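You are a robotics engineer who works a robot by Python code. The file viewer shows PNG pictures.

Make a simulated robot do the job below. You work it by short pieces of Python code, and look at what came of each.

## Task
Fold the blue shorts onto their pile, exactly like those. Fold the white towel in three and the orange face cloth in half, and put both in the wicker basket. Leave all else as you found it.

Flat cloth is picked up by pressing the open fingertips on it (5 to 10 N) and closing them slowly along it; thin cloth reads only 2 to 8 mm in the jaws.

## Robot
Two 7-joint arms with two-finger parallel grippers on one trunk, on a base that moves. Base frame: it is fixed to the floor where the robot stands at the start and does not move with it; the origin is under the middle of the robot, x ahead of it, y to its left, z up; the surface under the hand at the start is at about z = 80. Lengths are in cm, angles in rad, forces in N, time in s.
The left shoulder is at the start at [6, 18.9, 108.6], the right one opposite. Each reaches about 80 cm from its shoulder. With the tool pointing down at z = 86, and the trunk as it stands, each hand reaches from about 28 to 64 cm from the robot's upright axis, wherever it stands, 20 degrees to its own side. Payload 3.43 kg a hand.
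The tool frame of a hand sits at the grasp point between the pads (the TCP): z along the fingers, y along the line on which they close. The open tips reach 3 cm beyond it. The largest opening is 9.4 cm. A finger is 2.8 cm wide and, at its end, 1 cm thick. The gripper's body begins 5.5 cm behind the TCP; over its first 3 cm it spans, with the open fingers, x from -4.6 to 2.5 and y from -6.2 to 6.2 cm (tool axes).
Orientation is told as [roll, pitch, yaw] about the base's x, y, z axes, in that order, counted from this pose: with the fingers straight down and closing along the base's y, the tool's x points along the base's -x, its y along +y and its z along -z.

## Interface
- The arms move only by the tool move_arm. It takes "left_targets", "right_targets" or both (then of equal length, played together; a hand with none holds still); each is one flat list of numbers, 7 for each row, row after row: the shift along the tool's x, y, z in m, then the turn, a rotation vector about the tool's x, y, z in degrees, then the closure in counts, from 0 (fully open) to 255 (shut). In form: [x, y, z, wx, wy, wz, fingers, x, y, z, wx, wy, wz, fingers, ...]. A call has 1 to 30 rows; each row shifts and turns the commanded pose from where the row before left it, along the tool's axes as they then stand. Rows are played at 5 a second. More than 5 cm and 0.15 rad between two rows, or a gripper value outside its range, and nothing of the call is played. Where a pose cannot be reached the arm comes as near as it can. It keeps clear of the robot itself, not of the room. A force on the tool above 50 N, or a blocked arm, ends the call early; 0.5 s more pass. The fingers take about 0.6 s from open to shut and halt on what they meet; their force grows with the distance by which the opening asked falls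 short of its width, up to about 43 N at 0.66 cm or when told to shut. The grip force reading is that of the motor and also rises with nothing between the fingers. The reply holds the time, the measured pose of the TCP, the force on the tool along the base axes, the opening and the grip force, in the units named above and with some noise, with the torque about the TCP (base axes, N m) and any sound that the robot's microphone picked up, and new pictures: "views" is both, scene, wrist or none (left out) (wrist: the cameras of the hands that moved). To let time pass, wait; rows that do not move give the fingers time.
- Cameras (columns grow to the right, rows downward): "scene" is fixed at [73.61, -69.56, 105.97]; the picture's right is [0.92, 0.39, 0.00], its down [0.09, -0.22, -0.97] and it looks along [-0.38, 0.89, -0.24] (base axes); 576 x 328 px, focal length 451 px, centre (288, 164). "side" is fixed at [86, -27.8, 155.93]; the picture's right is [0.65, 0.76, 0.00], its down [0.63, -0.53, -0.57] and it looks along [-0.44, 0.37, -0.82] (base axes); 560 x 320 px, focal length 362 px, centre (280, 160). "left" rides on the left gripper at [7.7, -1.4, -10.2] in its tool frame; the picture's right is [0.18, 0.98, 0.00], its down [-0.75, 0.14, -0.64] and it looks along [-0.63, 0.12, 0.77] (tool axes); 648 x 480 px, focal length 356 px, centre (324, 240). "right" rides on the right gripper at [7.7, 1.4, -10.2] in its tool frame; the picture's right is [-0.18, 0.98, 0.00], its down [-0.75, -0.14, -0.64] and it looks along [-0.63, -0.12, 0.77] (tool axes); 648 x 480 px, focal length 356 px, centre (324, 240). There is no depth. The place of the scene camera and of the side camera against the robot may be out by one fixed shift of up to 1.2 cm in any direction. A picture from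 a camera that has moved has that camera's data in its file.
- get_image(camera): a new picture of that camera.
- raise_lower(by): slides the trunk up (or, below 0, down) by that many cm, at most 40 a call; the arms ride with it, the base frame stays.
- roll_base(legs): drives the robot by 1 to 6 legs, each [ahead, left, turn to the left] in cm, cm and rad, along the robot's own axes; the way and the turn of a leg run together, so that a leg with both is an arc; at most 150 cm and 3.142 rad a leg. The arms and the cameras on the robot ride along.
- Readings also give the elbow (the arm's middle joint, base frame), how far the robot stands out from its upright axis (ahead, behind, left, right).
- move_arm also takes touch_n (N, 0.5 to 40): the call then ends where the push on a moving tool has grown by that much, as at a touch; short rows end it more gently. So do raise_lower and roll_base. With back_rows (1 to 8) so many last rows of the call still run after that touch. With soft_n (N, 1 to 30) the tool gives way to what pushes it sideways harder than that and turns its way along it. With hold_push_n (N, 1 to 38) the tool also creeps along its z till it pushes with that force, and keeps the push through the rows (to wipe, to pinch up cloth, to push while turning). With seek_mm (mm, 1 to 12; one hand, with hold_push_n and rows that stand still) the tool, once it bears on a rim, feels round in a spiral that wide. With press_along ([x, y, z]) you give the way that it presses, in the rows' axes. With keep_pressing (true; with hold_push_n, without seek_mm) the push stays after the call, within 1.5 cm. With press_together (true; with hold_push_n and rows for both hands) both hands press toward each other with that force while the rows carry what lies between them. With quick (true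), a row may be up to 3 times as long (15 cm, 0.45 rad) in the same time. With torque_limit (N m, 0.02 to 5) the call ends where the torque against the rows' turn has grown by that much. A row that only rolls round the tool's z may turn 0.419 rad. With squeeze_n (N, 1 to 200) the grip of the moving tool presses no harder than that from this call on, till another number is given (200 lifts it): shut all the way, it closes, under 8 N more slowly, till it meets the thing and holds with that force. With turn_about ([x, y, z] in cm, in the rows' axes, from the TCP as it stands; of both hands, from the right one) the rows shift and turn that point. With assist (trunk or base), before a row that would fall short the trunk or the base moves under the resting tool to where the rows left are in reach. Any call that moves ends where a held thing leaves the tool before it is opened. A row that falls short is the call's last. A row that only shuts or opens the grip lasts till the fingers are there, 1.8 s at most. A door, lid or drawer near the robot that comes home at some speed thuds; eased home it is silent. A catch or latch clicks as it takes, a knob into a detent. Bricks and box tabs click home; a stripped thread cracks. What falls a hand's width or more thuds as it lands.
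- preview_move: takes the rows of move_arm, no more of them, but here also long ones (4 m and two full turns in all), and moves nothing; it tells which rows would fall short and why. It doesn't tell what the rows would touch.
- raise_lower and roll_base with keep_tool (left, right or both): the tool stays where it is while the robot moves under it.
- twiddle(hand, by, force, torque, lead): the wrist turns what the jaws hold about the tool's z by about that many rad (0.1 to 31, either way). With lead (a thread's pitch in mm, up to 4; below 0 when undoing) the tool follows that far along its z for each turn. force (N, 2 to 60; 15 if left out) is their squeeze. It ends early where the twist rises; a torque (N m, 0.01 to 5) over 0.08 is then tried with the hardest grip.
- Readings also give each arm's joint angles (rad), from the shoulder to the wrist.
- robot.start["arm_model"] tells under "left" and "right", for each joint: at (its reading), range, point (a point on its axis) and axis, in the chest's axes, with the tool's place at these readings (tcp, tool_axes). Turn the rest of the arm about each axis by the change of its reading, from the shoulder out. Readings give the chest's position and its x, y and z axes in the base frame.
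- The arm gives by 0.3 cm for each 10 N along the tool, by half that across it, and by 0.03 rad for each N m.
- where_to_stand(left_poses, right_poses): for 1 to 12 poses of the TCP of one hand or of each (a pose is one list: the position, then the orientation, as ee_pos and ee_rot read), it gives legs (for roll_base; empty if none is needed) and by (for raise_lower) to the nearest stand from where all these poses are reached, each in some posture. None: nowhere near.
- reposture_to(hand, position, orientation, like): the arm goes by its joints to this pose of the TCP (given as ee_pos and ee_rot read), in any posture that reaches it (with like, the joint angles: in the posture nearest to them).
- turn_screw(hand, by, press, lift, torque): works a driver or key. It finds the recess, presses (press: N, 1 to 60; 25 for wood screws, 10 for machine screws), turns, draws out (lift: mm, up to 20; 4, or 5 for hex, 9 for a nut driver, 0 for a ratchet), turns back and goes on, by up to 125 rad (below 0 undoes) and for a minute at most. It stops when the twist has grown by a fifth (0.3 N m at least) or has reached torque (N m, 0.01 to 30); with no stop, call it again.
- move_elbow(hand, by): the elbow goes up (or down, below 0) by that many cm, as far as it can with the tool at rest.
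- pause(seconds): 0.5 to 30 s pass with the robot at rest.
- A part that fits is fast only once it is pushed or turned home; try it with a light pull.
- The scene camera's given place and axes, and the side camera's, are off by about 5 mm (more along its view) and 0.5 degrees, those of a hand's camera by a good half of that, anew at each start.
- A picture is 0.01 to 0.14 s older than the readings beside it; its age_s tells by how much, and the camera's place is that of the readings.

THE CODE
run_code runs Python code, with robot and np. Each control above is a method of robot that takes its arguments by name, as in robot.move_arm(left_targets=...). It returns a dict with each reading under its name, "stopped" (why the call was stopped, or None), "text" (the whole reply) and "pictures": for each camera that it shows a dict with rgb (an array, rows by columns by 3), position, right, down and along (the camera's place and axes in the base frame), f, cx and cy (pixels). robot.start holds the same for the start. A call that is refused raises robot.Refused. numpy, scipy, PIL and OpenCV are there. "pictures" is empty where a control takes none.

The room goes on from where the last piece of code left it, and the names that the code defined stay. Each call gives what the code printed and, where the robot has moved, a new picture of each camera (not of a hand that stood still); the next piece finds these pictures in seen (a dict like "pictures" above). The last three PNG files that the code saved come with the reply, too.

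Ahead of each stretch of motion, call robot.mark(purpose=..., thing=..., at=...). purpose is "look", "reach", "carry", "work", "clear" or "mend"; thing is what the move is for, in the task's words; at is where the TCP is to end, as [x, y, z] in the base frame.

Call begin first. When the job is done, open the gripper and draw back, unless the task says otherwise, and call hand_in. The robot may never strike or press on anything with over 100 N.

Request:
begin()

```text
The code runs in /workdir/runs/start0.
clock: 0.0
left_ee_pos: [34.17, 8.06, 106.06]
left_ee_rot: [0.0, -0.005, -0.002]
left_force: [0.0, 0.0, 0.0]
left_ft_torque: [0.0, 0.0, 0.0]
left_gripper_width: 9.39
left_grasp_force: 0.1
left_joint angles: [-0.368, -0.042, 0.237, 1.988, -0.002, 0.951, 0.367]
left_elbow: [11.51, 16.8, 139.29]
right_ee_pos: [33.25, -24.16, 103.75]
right_ee_rot: [0.0, 0.002, 0.0]
right_force: [0.0, 0.0, 0.0]
right_ft_torque: [0.0, 0.0, 0.0]
right_gripper_width: 9.39
right_grasp_force: 0.1
right_joint angles: [0.19, -0.066, 0.236, 2.119, 0.0, 0.855, -0.19]
right_elbow: [10.9, -19.8, 139.5]
trunk travel left (down, up): [-65.8, 33.2]
robot x, y, heading: [-0.14, -0.1, -0.001]
stands out: [39.0, 23.0, 27.0, 30.0]
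chest position: [0.09, -0.05, 108.55]
chest axes: [[1.0, 0.0, -0.0007], [0.0, 1.0, 0.0003], [0.0007, -0.0003, 1.0]]
at 0 s; pictures: scene, right, left, side
```

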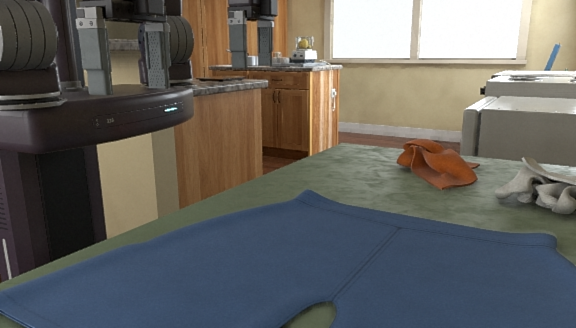

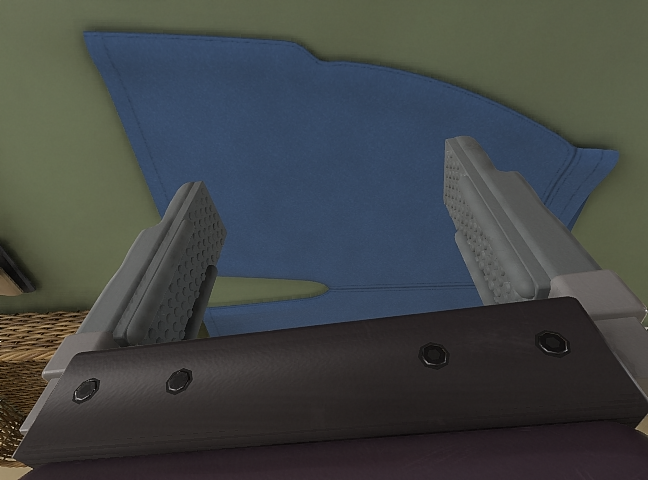

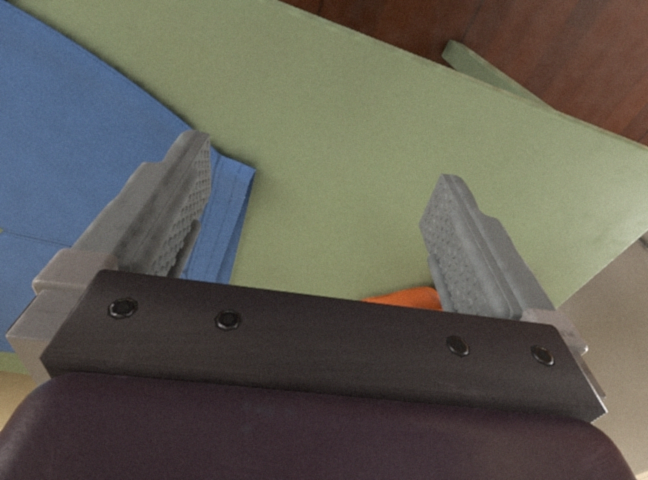

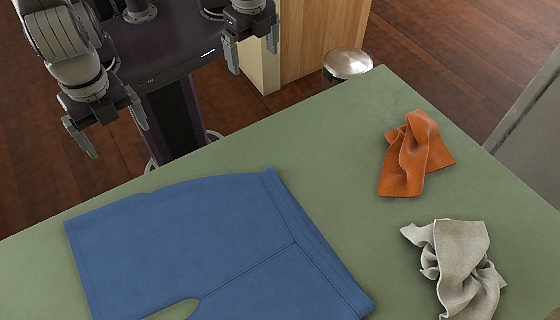

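```python
import numpy as np, cv2
from PIL import Image
print(robot.start.keys())
P=robot.start['pictures']
for k,v in P.items():
    print(k,{a:(np.round(b,3).tolist() if a!='rgb' else b.shape) for a,b in v.items()})
def save(p,name,s=2):
    im=Image.fromarray(p['rgb']); im=im.resize((im.width*s,im.height*s),Image.LANCZOS); im.save(name)
save(P['side'],'side.png',3); save(P['scene'],'scene.png',3); save(P['right'],'right.png',2)
print(robot.start['arm_model'])
print([m for m in dir(robot) if not m.startswith('_')])
```

```text
dict_keys(['stopped', 'text', 'clock', 'left_ee_pos', 'left_ee_rot', 'left_force', 'left_ft_torque', 'left_gripper_width', 'left_grasp_force', 'left_joint angles', 'left_elbow', 'right_ee_pos', 'right_ee_rot', 'right_force', 'right_ft_torque', 'right_gripper_width', 'right_grasp_force', 'right_joint angles', 'right_elbow', 'trunk travel left (down, up)', 'robot x, y, heading', 'stands out', 'chest position', 'chest axes', 'pictures', 'arm_model'])
scene {'position': [73.61, -69.56, 105.97], 'right': [0.922, 0.388, 0.0], 'down': [0.094, -0.224, -0.97], 'along': [-0.377, 0.894, -0.243], 'f': 450.6, 'cx': 288.0, 'cy': 164.0, 'age_s': 0.078, 'rgb': (328, 576, 3)}
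right {'position': [25.5, -22.68, 113.8], 'right': [0.185, 0.983, 0.0], 'down': [0.754, -0.142, 0.641], 'along': [0.63, -0.118, -0.768], 'f': 355.8, 'cx': 324.0, 'cy': 240.0, 'age_s': 0.016, 'rgb': (480, 648, 3)}
left {'position': [26.33, 6.63, 116.19], 'right': [-0.181, 0.983, -0.001], 'down': [0.75, 0.139, 0.647], 'along': [0.636, 0.116, -0.763], 'f': 355.8, 'cx': 324.0, 'cy': 240.0, 'age_s': 0.041, 'rgb': (480, 648, 3)}
side {'position': [86.0, -27.8, 155.93], 'right': [0.645, 0.764, 0.0], 'down': [0.625, -0.528, -0.574], 'along': [-0.439, 0.371, -0.819], 'f': 362.0, 'cx': 280.0, 'cy': 160.0, 'age_s': 0.067, 'rgb': (320, 560, 3)}
{'left': {'at': [-0.36739, -0.04119, 0.23736, 1.98741, -0.00209, 0.95155, 0.36687], 'range': [[-2.25147, 2.25147], [-0.31416, 2.70526], [-0.45379, 1.65806], [0.03491, 2.56563], [-2.86234, 2.86234], [-2.00713, 0.95993], [-3.00197, 3.00197]], 'point': [[5.93, 18.92, -9.96], [5.92, 18.92, 0.04], [5.3, 19.16, 15.9], [11.35, 16.83, 30.8], [19.82, 13.57, 28.67], [33.87, 8.16, 18.1], [33.92, 8.16, 11.1]], 'axis': [[-0.0007, 0.0003, 1.0], [0.3592, 0.9333, -0.0001], [0.3592, 0.9333, -0.0001], [0.3592, 0.9333, -0.0001], [-0.7638, 0.294, 0.5746], [0.3603, 0.9328, 0.0016], [-0.0072, 0.001, 1.0]], 'slides': [False, False, False, False, False, False, False], 'tcp': [34.02, 8.14, -2.4], 'tool_axes': [[-1.0, 0.0017, -0.0072], [0.0017, 1.0, -0.001], [0.0072, -0.001, -1.0]]}, 'right': {'at': [0.19076, -0.06632, 0.23562, 2.11918, -0.00035, 0.85451, -0.19094], 'range': [[-2.25147, 2.25147], [-0.31416, 2.70526], [-0.45379, 1.65806], [0.03491, 2.56563], [-2.86234, 2.86234], [-2.00713, 0.95993], [-3.00197, 3.00197]], 'point': [[5.93, -18.85, -9.95], [5.92, -18.85, 0.05], [4.88, -18.64, 15.89], [10.85, -19.79, 30.96], [19.49, -21.46, 27.89], [33.11, -24.09, 15.8], [33.1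, -24.1, 8.8]], 'axis': [[0.0007, -0.0003, -1.0], [0.1896, 0.9819, -0.0002], [0.1896, 0.9819, -0.0002], [0.1896, 0.9819, -0.0002], [0.7401, -0.1431, -0.657], [0.1894, 0.9819, -0.0005], [-0.0007, -0.0004, -1.0]], 'slides': [False, False, False, False, False, False, False], 'tcp': [33.09, -24.1, -4.7], 'tool_axes': [[-1.0, -0.0004, 0.0007], [-0.0004, 1.0, -0.0004], [-0.0007, -0.0004, -1.0]]}}
['Refused', 'start']
at 0 s; pictures: side.png, scene.png, right.png
```

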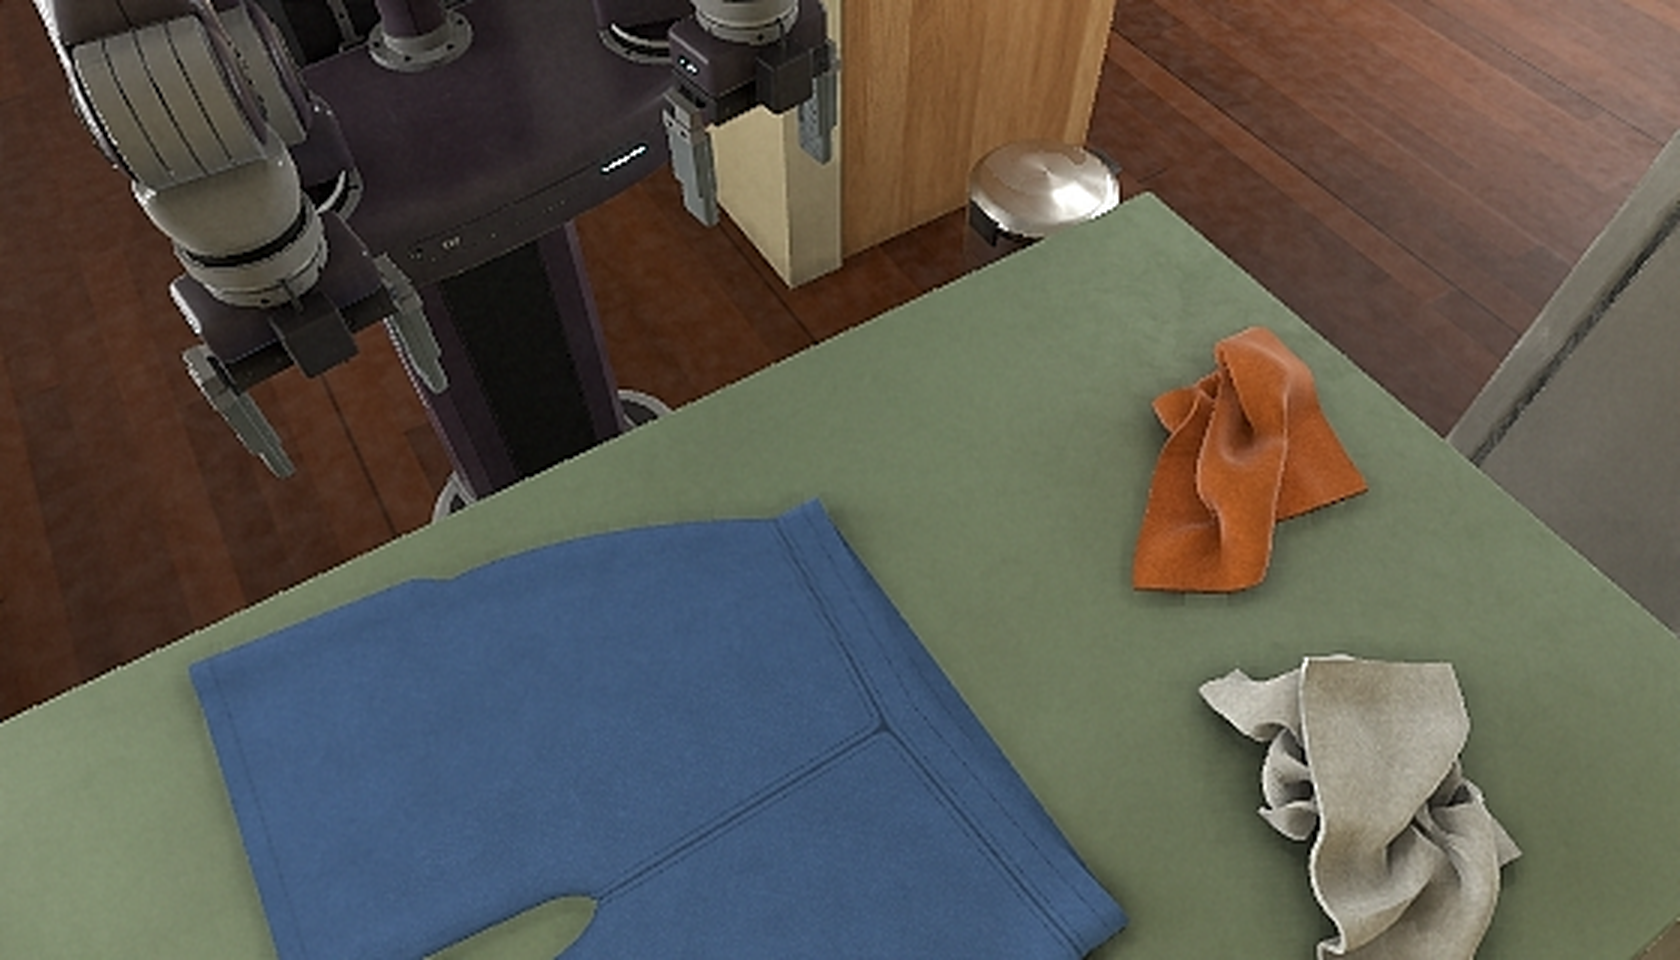

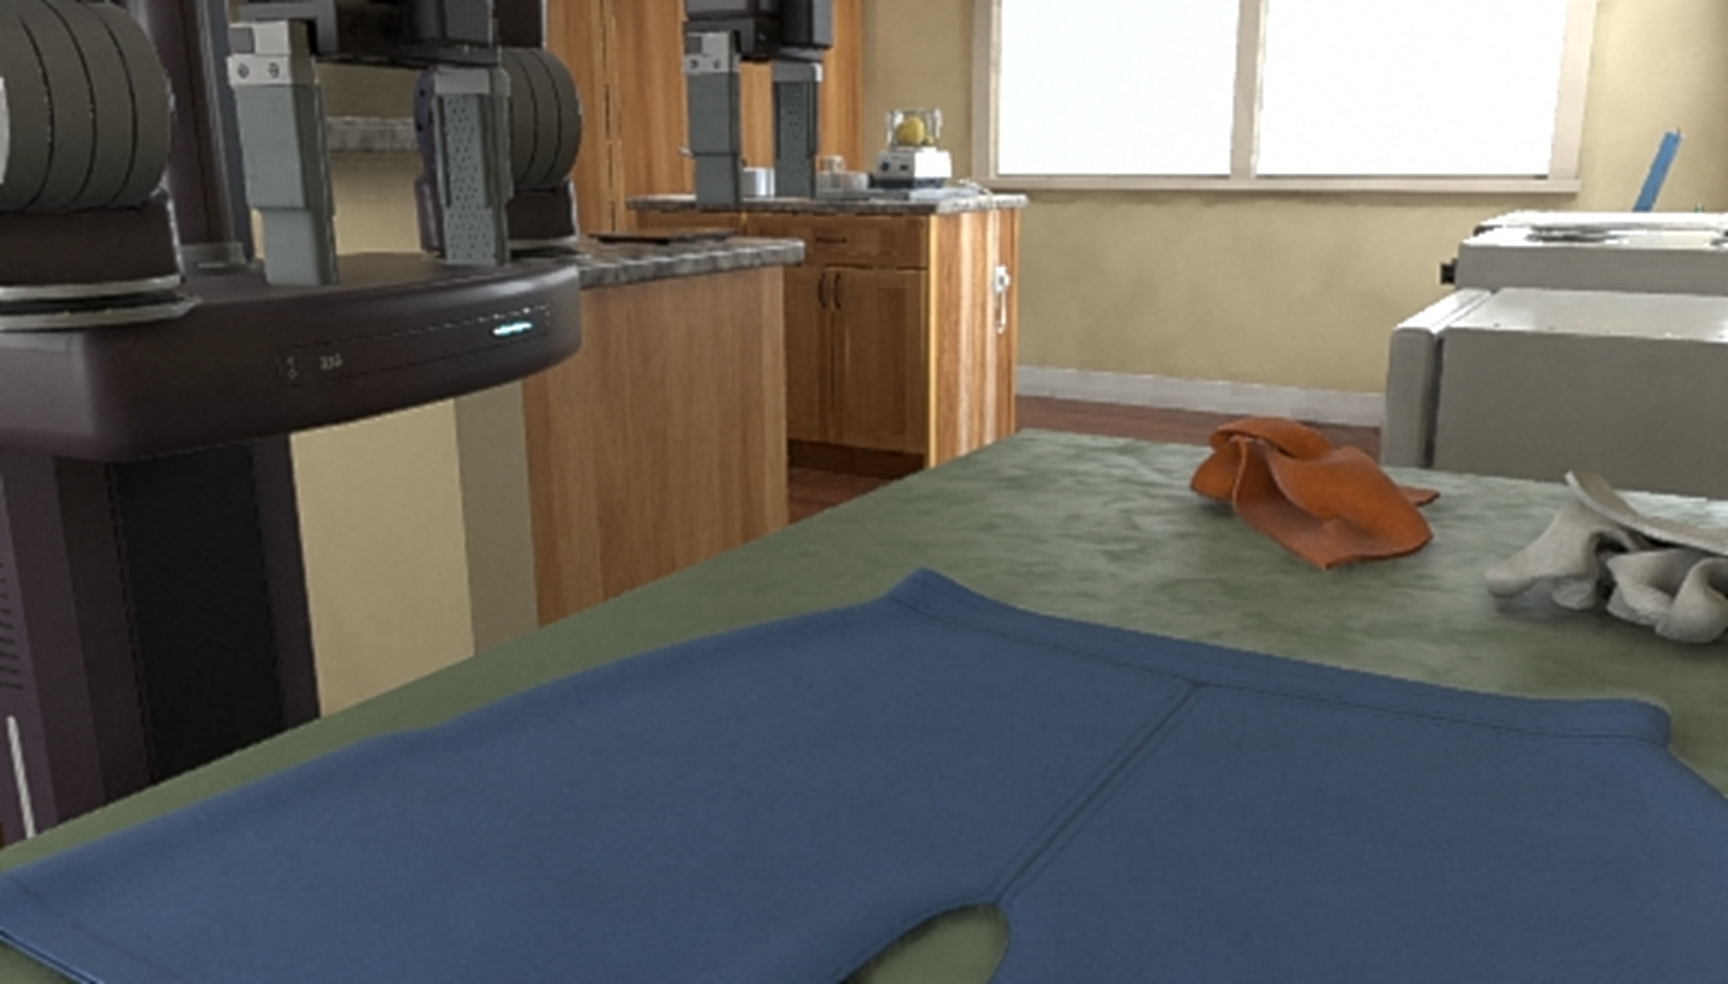

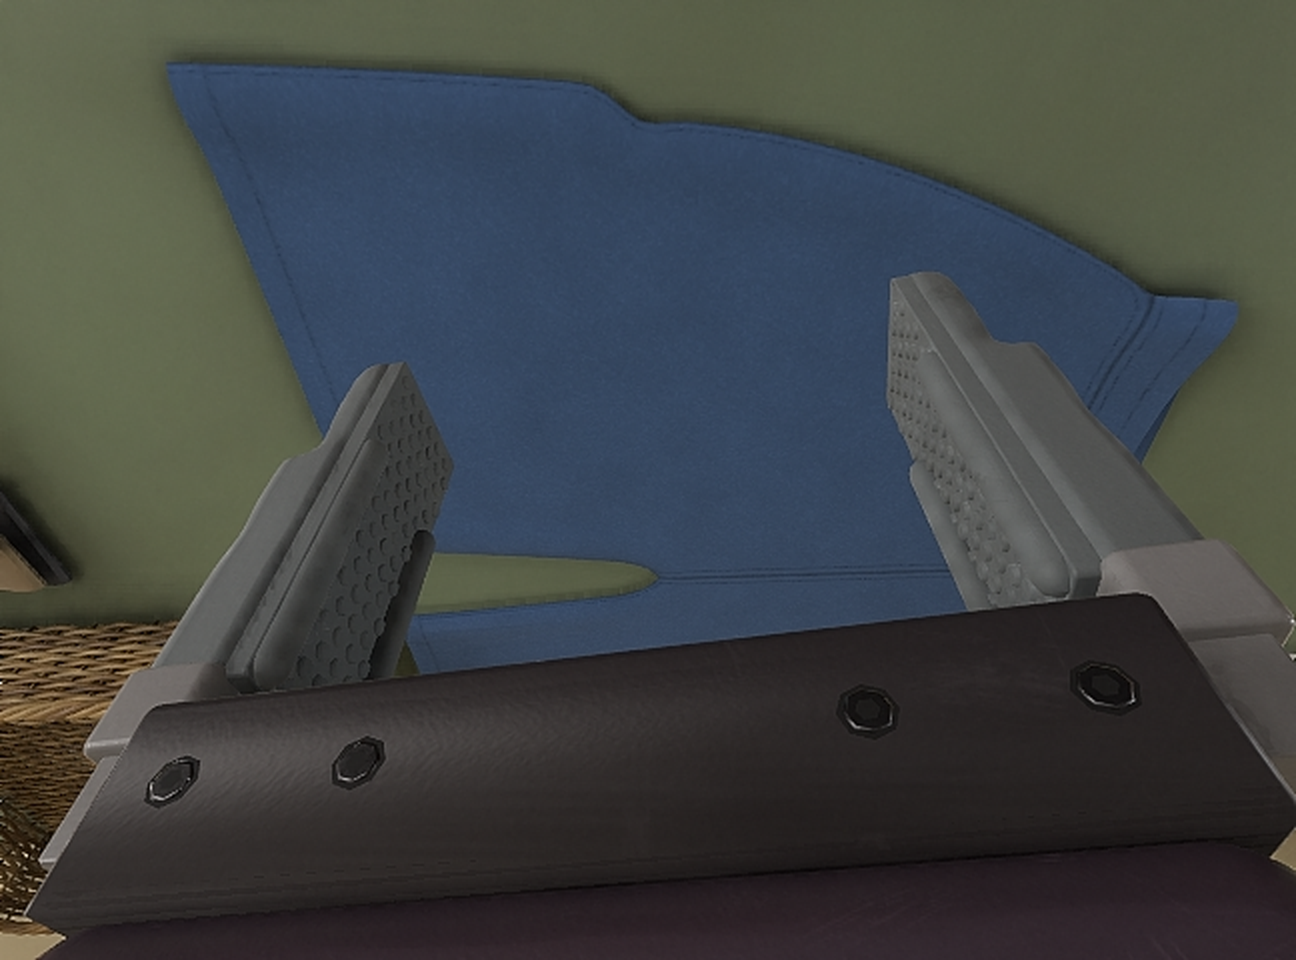

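```python
from scipy.spatial.transform import Rotation as Rot
from PIL import ImageDraw
def ray(p,u,v):
    return np.array(p['along'])+np.array(p['right'])*(u-p['cx'])/p['f']+np.array(p['down'])*(v-p['cy'])/p['f']
def bp(p,u,v,z=80.):
    d=ray(p,u,v); o=np.array(p['position']); return o+d*(z-o[2])/d[2]
def proj(p,X):
    X=np.asarray(X,float)-np.array(p['position']); a=X@np.array(p['along'])
    return np.stack([p['cx']+p['f']*(X@np.array(p['right']))/a,p['cy']+p['f']*(X@np.array(p['down']))/a],-1),a
def tri(obs):
    A=np.zeros((3,3));b=np.zeros(3)
    for p,u,v in obs:
        d=ray(p,u,v);d/=np.linalg.norm(d);M=np.eye(3)-np.outer(d,d);A+=M;b+=M@np.array(p['position'])
    X=np.linalg.solve(A,b)
    return X,[np.round(proj(p,X)[0]-[u,v],1).tolist() for p,u,v in obs]
def ortho(p,xr=(10,100),yr=(-90,60),z=80.,s=8,grid=10,name=None):
    # up = +x, left = +y
    xs=xr[1]-(np.arange(int((xr[1]-xr[0])*s))+.5)/s; ys=yr[1]-(np.arange(int((yr[1]-yr[0])*s))+.5)/s
    X,Y=np.meshgrid(xs,ys,indexing='ij'); W=np.stack([X,Y,np.full_like(X,z)],-1)
    uv,a=proj(p,W); uv[a<=0]=-100
    im=cv2.remap(p['rgb'],(uv[...,0]-.5).astype('f4'),(uv[...,1]-.5).astype('f4'),cv2.INTER_CUBIC)
    im=Image.fromarray(im)
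    if grid:
        d=ImageDraw.Draw(im,'RGBA')
        for x in np.arange(np.ceil(xr[0]/grid)*grid,xr[1]+.01,grid):
            r=(xr[1]-x)*s; d.line([(0,r),(im.width,r)],fill=(255,255,0,70)); d.text((2,r+1),'x%d'%x,fill=(255,255,0,255))
        for y in np.arange(np.ceil(yr[0]/grid)*grid,yr[1]+.01,grid):
            c=(yr[1]-y)*s; d.line([(c,0),(c,im.height)],fill=(255,255,0,70)); d.text((c+2,2),'y%d'%y,fill=(255,255,0,255))
    if name: im.save(name)
    return im
ortho(P['side'],name='o1.png');ortho(P['right'],xr=(10,120),yr=(-110,40),name='o2.png');ortho(P['left'],name='o3.png')
print(tri([(P['side'],819/3,499/3),(P['scene'],925/3,570/3),(P['right'],619,151),(P['left'],255,170)]))
print(tri([(P['side'],190/3,667/3),(P['right'],83,32)]))
print(tri([(P['side'],598/3,903/3),(P['scene'],1000/3,905/3),(P['right'],329,289)]))
print(tri([(P['side'],1149/3,192/3),(P['scene'],1020/3,430/3)]))
```

```text
(array([46.60734759,  2.98705415, 81.65473009]), [[-0.7, 0.8], [-2.0, 0.7], [1.6, 4.2], [2.9, 0.0]])
(array([ 27.38117747, -42.46482737,  81.15712379]), [[-1.1, -0.0], [3.2, 0.5]])
(array([ 61.49728452, -28.49986468,  80.46949757]), [[-1.2, 1.2], [0.1, -1.0], [1.8, -0.7]])
(array([37.60939028, 55.50600947, 79.73485567]), [[-0.5, -0.5], [0.7, 0.3]])
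at 0 s; pictures: o1.png, o2.png, o3.png
```

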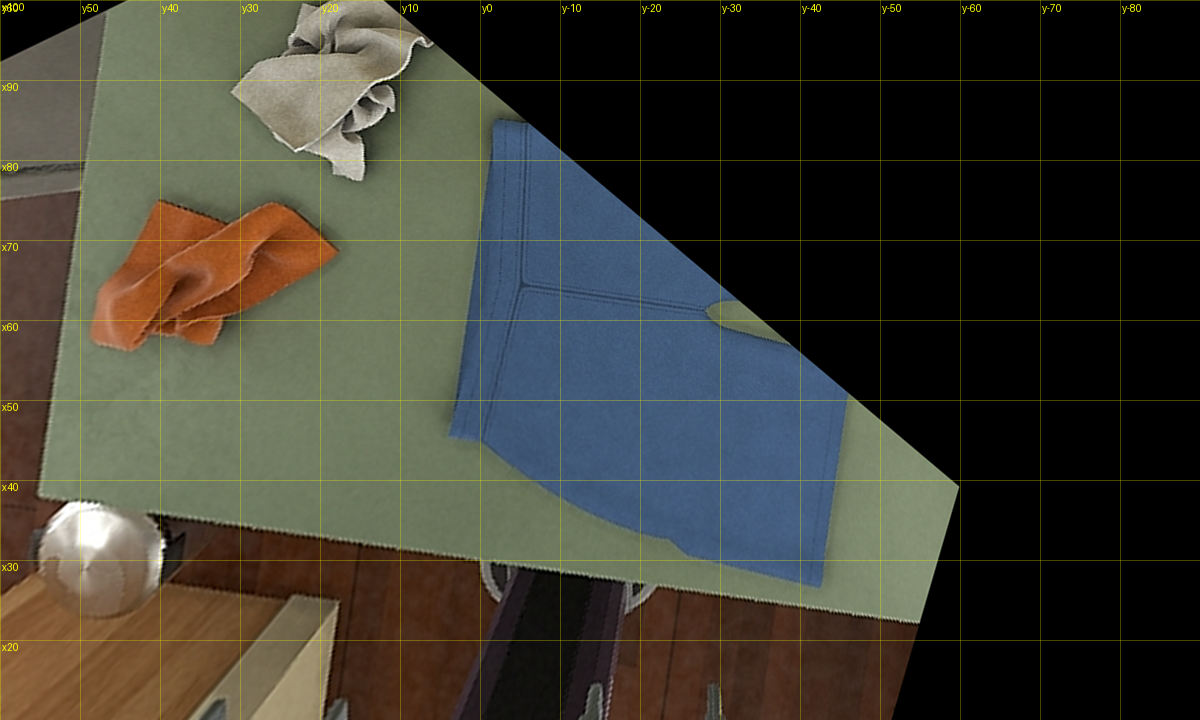

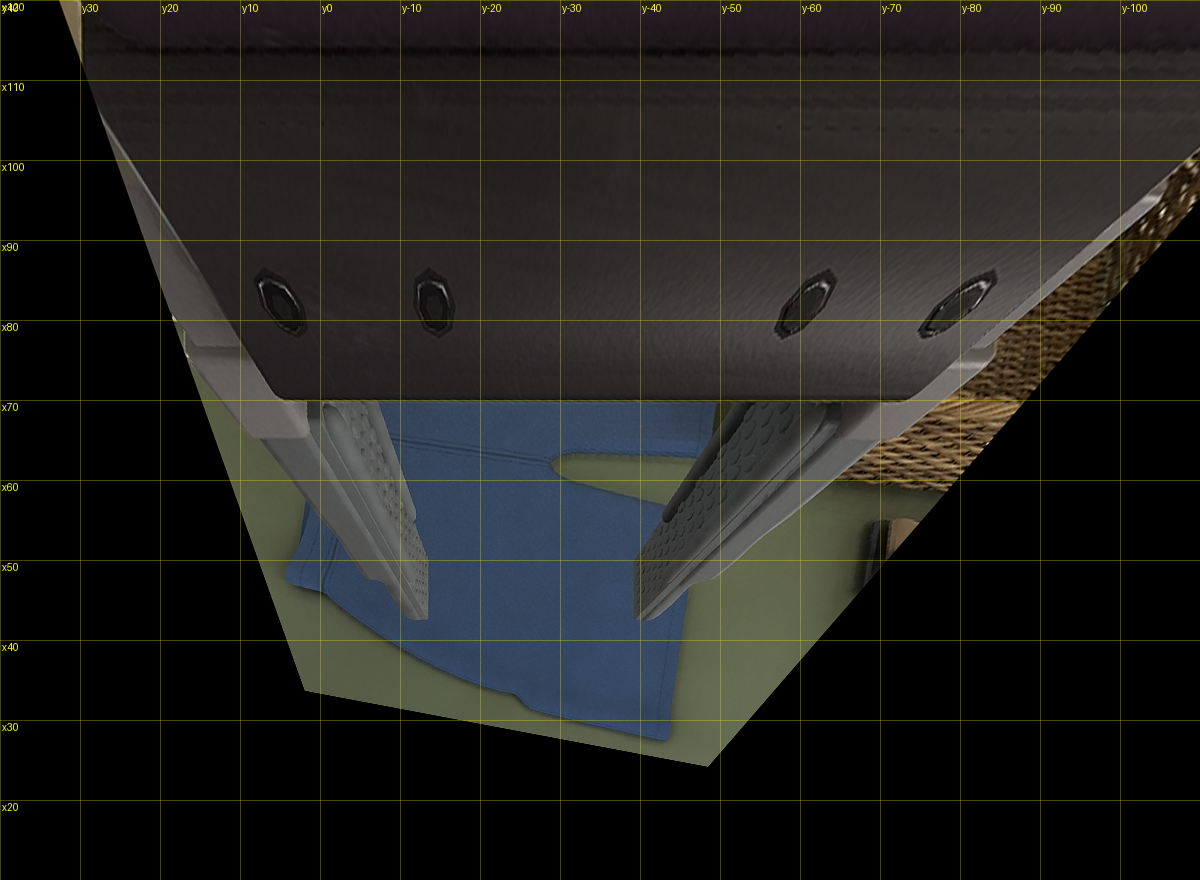

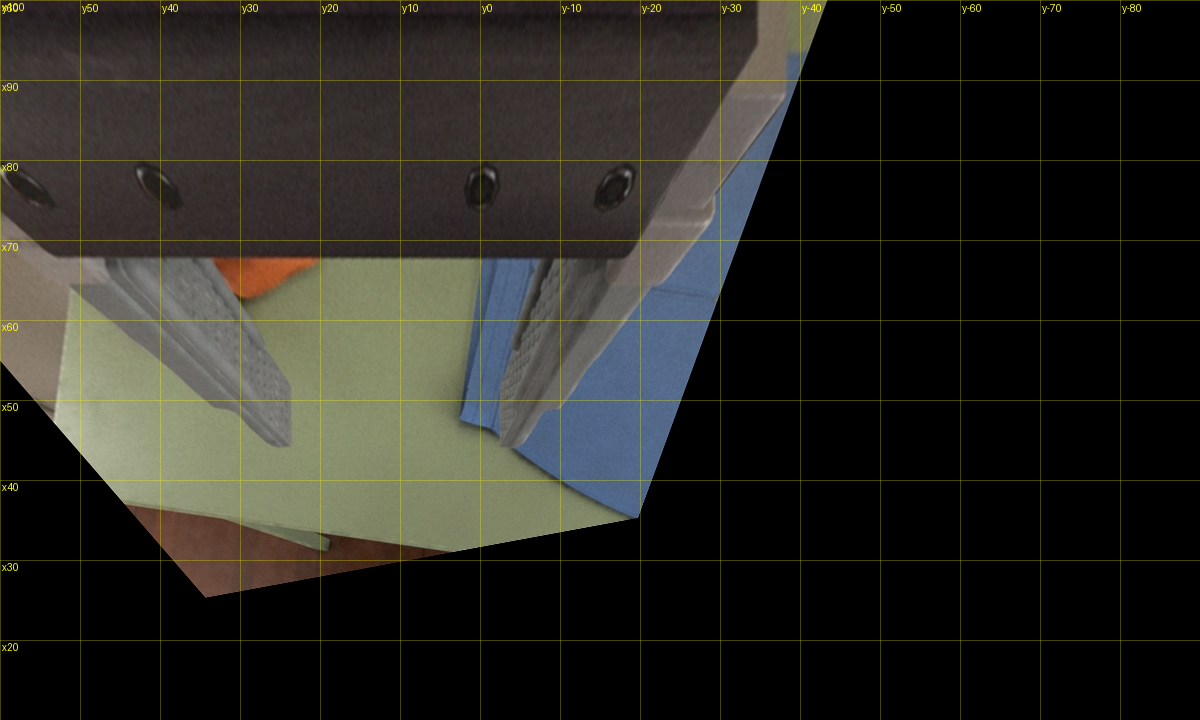

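```python
def crop(p,box,name,s=5,gain=1.0):
    a=np.clip(p['rgb'].astype(float)*gain,0,255).astype('u1')
    im=Image.fromarray(a).crop(box); im=im.resize((im.width*s,im.height*s),Image.LANCZOS); im.save(name)
crop(P['right'],(0,200,140,480),'c.png',4,1.6)
R0=np.diag([-1.,1,-1])
def rpy2R(r): return Rot.from_euler('xyz',r).as_matrix()@R0
def R2rpy(R): return Rot.from_matrix(R@R0).as_euler('xyz')
def ori(yaw=0,tilt=0,roll=0):
    # degrees; tilt>0: fingers point forward (along the yawed x); roll about yawed x
    return Rot.from_euler('xyz',np.radians([roll,-tilt,yaw])).as_matrix()@R0
S={'last':robot.start}
cmd={h:[np.array(robot.start[h+'_ee_pos'],float),rpy2R(robot.start[h+'_ee_rot']),0] for h in('left','right')}
def sync(r,hands=('left','right')):
    for h in hands:
        cmd[h][0]=np.array(r[h+'_ee_pos'],float); cmd[h][1]=rpy2R(r[h+'_ee_rot'])
def rows_from(h,poses):
    p,R,g=cmd[h]; out=[]
    for q,Q,gg in poses:
        out+=list(R.T@(np.asarray(q)-p)/100)+list(np.degrees(Rot.from_matrix(R.T@Q).as_rotvec()))+[float(np.clip(gg,0,255))]
        p,R=np.asarray(q,float),Q
    return [float(x) for x in out]
def brief(r,hands=('left','right')):
    print('t',r['clock'],'stopped',r['stopped'])
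    for h in hands:
        print(' ',h,r[h+'_ee_pos'],np.round(np.degrees(r[h+'_ee_rot']),1).tolist(),'F',r[h+'_force'],'w',r[h+'_gripper_width'],'gf',r[h+'_grasp_force'],'q',r[h+'_joint angles'])
for yaw,tilt,pos in [(-25,0,[32,-52,122]),(-30,5,[32,-55,120])]:
    r=robot.preview_move(right_targets=rows_from('right',[(pos,ori(yaw,tilt),0)]))
    print(r['text'])
```

```text
right hand would fall short: row 1 (row 1: joint 6 at its end (1 is at the shoulder); short by 27.1 cm and 0.349 rad; the last pose is in reach with the trunk moved by 20.0 cm; with assist the robot looks for a place from which the rows are in reach)
right hand would fall short: row 1 (row 1: joint 6 at its end (1 is at the shoulder); short by 26.3 cm and 0.401 rad; the last pose is in reach with the trunk moved by 20.0 cm; with assist the robot looks for a place from which the rows are in reach)
at 0 s; pictures: scene, side, c.png
```

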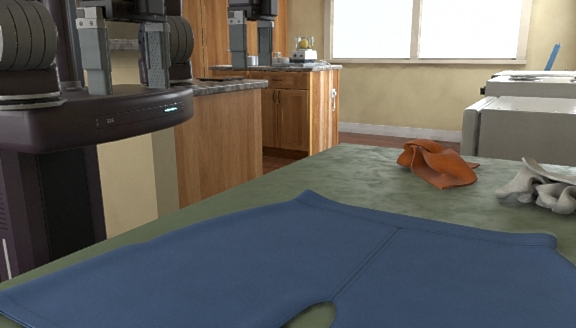

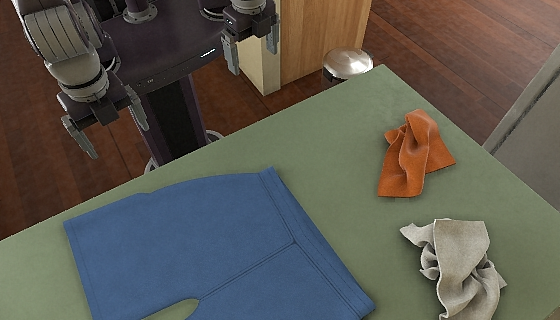

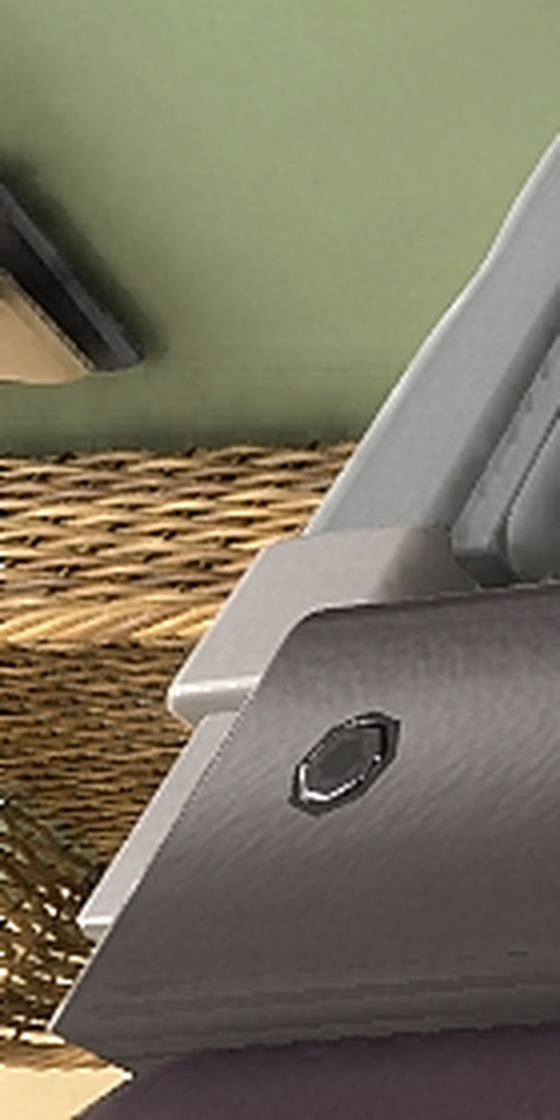

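```python
from scipy.optimize import least_squares
AM=robot.start['arm_model']
def rotm(a,t):
    K=np.array([[0,-a[2],a[1]],[a[2],0,-a[0]],[-a[1],a[0],0]]);return np.eye(3)+np.sin(t)*K+(1-np.cos(t))*K@K
AX={h:[np.array(a)/np.linalg.norm(a) for a in AM[h]['axis']] for h in AM}
PT={h:[np.array(a) for a in AM[h]['point']] for h in AM}
def fk(h,q,pts=False):
    m=AM[h];R=np.eye(3);t=np.zeros(3);out=[]
    for i in range(7):
        out.append(R@PT[h][i]+t)
        Ri=rotm(AX[h][i],q[i]-m['at'][i]);ti=PT[h][i]-Ri@PT[h][i]
        t=R@ti+t;R=R@Ri
    p=R@np.array(m['tcp'])+t;Q=R@np.array(m['tool_axes']).T
    return (p,Q,out) if pts else (p,Q)
def ik(h,p,R,base=(0,0,0),cz=108.55,q0=None):
    Rb=Rot.from_euler('z',base[2]).as_matrix()
    pl=Rb.T@(np.array(p,float)-[base[0],base[1],cz]);Rl=Rb.T@R
    rg=np.array(AM[h]['range']); lo,hi=rg[:,0]+.02,rg[:,1]-.02
    q0=np.clip(np.array(AM[h]['at'] if q0 is None else q0),lo+1e-3,hi-1e-3)
    def f(q):
        a,B=fk(h,q);return np.r_[a-pl,30*Rot.from_matrix(B@Rl.T).as_rotvec(),0.02*(q-q0)]
    s=least_squares(f,q0,bounds=(lo,hi),max_nfev=60)
    return s.x,np.linalg.norm(s.fun[:6])
for cz in (108.5,115,122,130):
  for tilt in (0,15,30,45):
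    ok=[x for x in range(16,90,2) if ik('right',[x,-19,83],ori(0,tilt),cz=cz)[1]<.2]
    print(cz,tilt,min(ok),max(ok))
```

```text
108.5 0 16 60
108.5 15 16 70
108.5 30 16 74
108.5 45 16 78
115 0 16 62
115 15 16 68
115 30 16 74
115 45 16 76
122 0 16 60
122 15 16 66
122 30 16 70
122 45 16 74
130 0 16 58
130 15 16 64
130 30 16 68
130 45 16 70
at 0 s; pictures: none, as the robot has not moved
```

```python
CAM={'right':dict(p=[7.7,1.4,-10.2],r=[-.18,.98,0],d=[-.75,-.14,-.64],a=[-.63,-.12,.77]),'left':dict(p=[7.7,-1.4,-10.2],r=[.18,.98,0],d=[-.75,.14,-.64],a=[-.63,.12,.77])}
def vcam(h,p,R):
    c=CAM[h];return dict(position=np.array(p)+R@c['p'],right=R@c['r'],down=R@c['d'],along=R@c['a'],f=355.8,cx=324,cy=240)
pts=[[55,-68,82],[25,-72,82],[22,-97,82],[52,-95,82],[60,-62,95],[90,-66,95],[56,-100,95]]
for pos,yaw,tilt in [([30,-52,108],-50,5),([28,-52,110],-45,10),([28,-50,112],-50,12),([26,-55,112],-45,10)]:
    R=ori(yaw,tilt);print(pos,yaw,tilt,ik('right',pos,R)[1].round(2),np.round(proj(vcam('right',pos,R),pts)[0]).astype(int).tolist())
```

```text
[30, -52, 108] -50 5 1.16 [[419, 237], [200, 171], [137, 280], [310, 323], [515, 301], [631, 372], [316, 409]]
[28, -52, 110] -45 10 0.11 [[406, 214], [200, 138], [126, 243], [295, 291], [489, 277], [579, 342], [298, 370]]
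[28, -50, 112] -50 12 0.14 [[411, 197], [209, 139], [151, 241], [311, 277], [492, 253], [593, 313], [318, 352]]
[26, -55, 112] -45 10 1.69 [[427, 198], [228, 118], [147, 228], [312, 278], [515, 257], [597, 327], [316, 356]]
at 0 s; pictures: none, as the robot has not moved
```

```python
from scipy.interpolate import PchipInterpolator
def plan(W,step=3.5,astep=0.12,ease=True,nmin=2,smooth=True):
    """W: {hand:[(pos,R,grip),...]} equal counts. gives {hand:[poses]}"""
    hs=list(W); K=len(W[hs[0]])
    pts={h:[(cmd[h][0],cmd[h][1],cmd[h][2])]+[(np.array(p,float),R,g) for p,R,g in W[h]] for h in hs}
    seg=[]
    for k in range(K):
        c=1e-3
        for h in hs:
            a,b=pts[h][k],pts[h][k+1]
            c=max(c,np.linalg.norm(b[0]-a[0])/step,Rot.from_matrix(a[1].T@b[1]).magnitude()/astep)
        seg.append(c)
    T=np.r_[0,np.cumsum(seg)]
    n=max(nmin,int(np.ceil(T[-1]+(1.5 if ease else 0))))
    while True:
        w=np.ones(n)
        if ease and n>=4: w[0]=w[-1]=.45; 
        if ease and n>=7: w[1]=w[-2]=.8
        ts=np.cumsum(w)/w.sum()*T[-1]; ts[-1]=T[-1]
        out={};ok=True
        for h in hs:
            Pp=np.array([a[0] for a in pts[h]]);G=np.array([a[2] for a in pts[h]],float)
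            pos=PchipInterpolator(T,Pp)(ts) if (K>1 and smooth) else np.stack([np.interp(ts,T,Pp[:,i]) for i in range(3)],1)
            L=[]
            for t,p in zip(ts,pos):
                k=min(np.searchsorted(T,t,side='right')-1,K-1);s=(t-T[k])/(T[k+1]-T[k])
                A,B=pts[h][k][1],pts[h][k+1][1]
                L.append((p,A@Rot.from_rotvec(s*Rot.from_matrix(A.T@B).as_rotvec()).as_matrix(),np.interp(t,T,G)))
            out[h]=L
            r=np.array(rows_from(h,L)).reshape(-1,7)
            if np.linalg.norm(r[:,:3],axis=1).max()>.0495 or np.radians(np.linalg.norm(r[:,3:6],axis=1).max())>.148: ok=False
        if ok: return out
        n+=1
def play(L,views='none',quiet=False,**kw):
    n=len(next(iter(L.values())));r=None
    for i in range(0,n,30):
        a={h+'_targets':rows_from(h,L[h][i:i+30]) for h in L}
        r=robot.move_arm(**a,views=views,**kw);S['last']=r
        for h in L:
            e=L[h][i:i+30][-1];cmd[h]=[np.array(e[0],float),e[1],e[2]]
        if r['stopped'] or 'hold_push_n' in kw or 'soft_n' in kw:
            sync(r,list(L))
        if r['stopped']: break
        for h in L:
            e=np.linalg.norm(np.array(r[h+'_ee_pos'])-cmd[h][0])
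            if e>.6: print('!!',h,'off by',round(e,2))
    if not quiet: brief(r,list(L))
    return r
def prev(L):
    n=len(next(iter(L.values())))
    idx=np.unique(np.linspace(0,n-1,min(n,30)).round().astype(int))
    print(n,'rows:',robot.preview_move(**{h+'_targets':rows_from(h,[L[h][i] for i in idx]) for h in L})['text'])
def go(step=3.5,astep=0.12,left=None,right=None,ease=True,smooth=True,nmin=2,**kw):
    W={h:w for h,w in(('left',left),('right',right)) if w}
    return play(plan(W,step,astep,ease,nmin,smooth),**kw)
def pic(c):
    r=robot.get_image(camera=c);return r['pictures'][c]
L=plan({'right':[([29,-51,110],ori(-48,12),0)]})
prev(L)
robot.mark(purpose='look',thing='pile of shorts and wicker basket',at=[29,-51,110])
r=play(L); print(r['text'])
A1=pic('right');save(A1,'a.png',2);ortho(A1,xr=(10,110),yr=(-130,-30),z=82,name='b.png',s=10)
```

```text
10 rows: every row is in reach
t 3.0 stopped None
  right [28.92, -50.99, 110.07] [0.2, -12.1, -47.9] F [0.0, -0.5, 0.2] w 9.39 gf 0.1 q [0.967, 0.113, 0.141, 1.765, 0.038, 0.911, -0.152]
clock: 3.0
left_ee_pos: [34.2, 8.02, 106.06]
left_ee_rot: [0.0, -0.005, -0.002]
left_force: [0.0, 0.1, -0.2]
left_ft_torque: [-0.02, 0.0, 0.0]
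left_gripper_width: 9.39
left_grasp_force: 0.0
left_joint angles: [-0.367, -0.04, 0.237, 1.986, -0.002, 0.953, 0.367]
left_elbow: [11.51, 16.8, 139.29]
right_ee_pos: [28.92, -50.99, 110.07]
right_ee_rot: [0.004, -0.211, -0.836]
right_force: [0.0, -0.5, 0.2]
right_ft_torque: [0.09, 0.01, 0.02]
right_gripper_width: 9.39
right_grasp_force: 0.1
right_joint angles: [0.967, 0.113, 0.141, 1.765, 0.038, 0.911, -0.152]
right_elbow: [11.21, -26.41, 138.81]
right joints allow a turn about the tool's z of: [3.142, -2.793]
trunk travel left (down, up): [-65.8, 33.2]
robot x, y, heading: [-0.14, -0.1, -0.001]
stands out: [39.0, 23.0, 27.0, 56.0]
chest position: [0.06, -0.11, 108.56]
chest axes: [[1.0, 0.0, -0.0006], [0.0, 1.0, 0.0009], [0.0006, -0.0009, 1.0]]
at 3 s; pictures: scene, right, side, a.png, b.png
```

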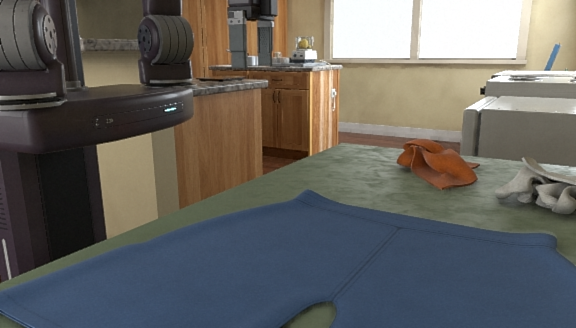

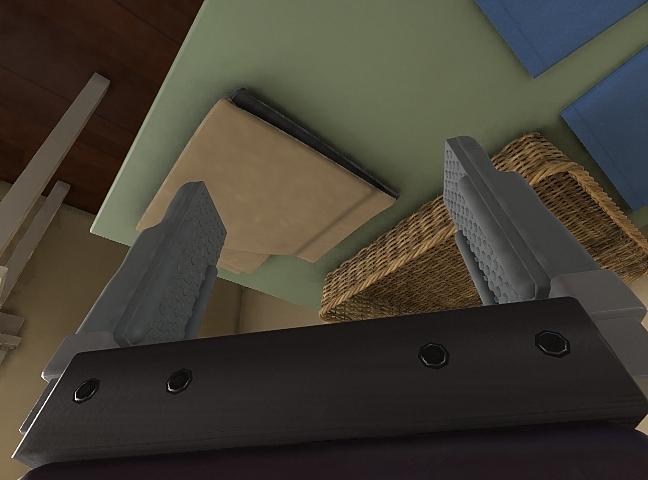

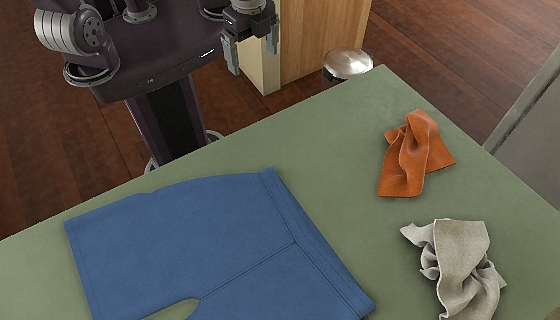

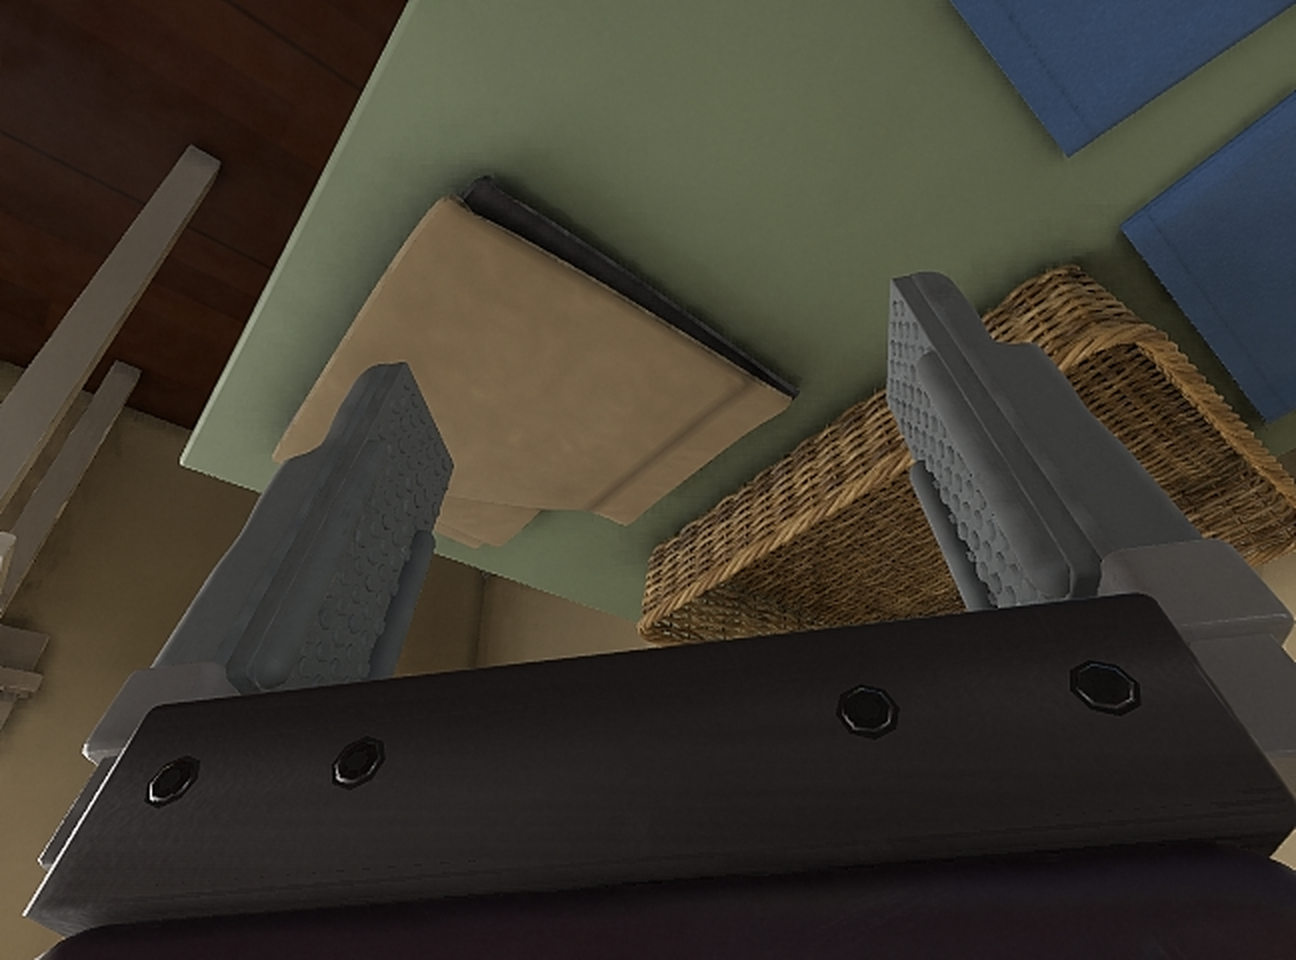

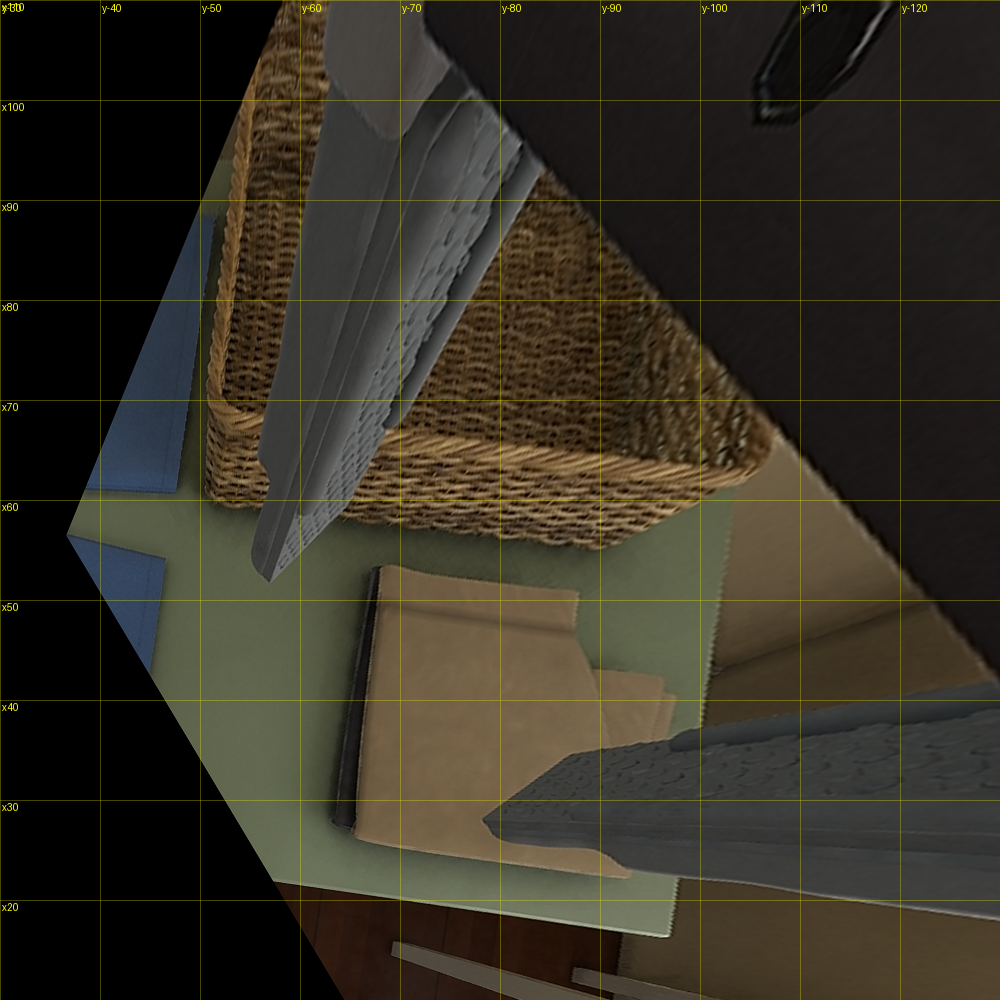

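```python
def avgpic(c,n=6):
    ps=[pic(c) for _ in range(n)];p=dict(ps[-1]);p['rgb']=np.mean([q['rgb'].astype(float) for q in ps],0).round().astype('u1');return p
A1=avgpic('right')
crop(A1,(120,70,420,300),'a.png',5,1.7)
crop(A1,(200,75,300,155),'b.png',12,2.4)
crop(A1,(200,170,420,290),'c.png',7,1.8)
```

```text
at 3 s; pictures: a.png, b.png, c.png
```

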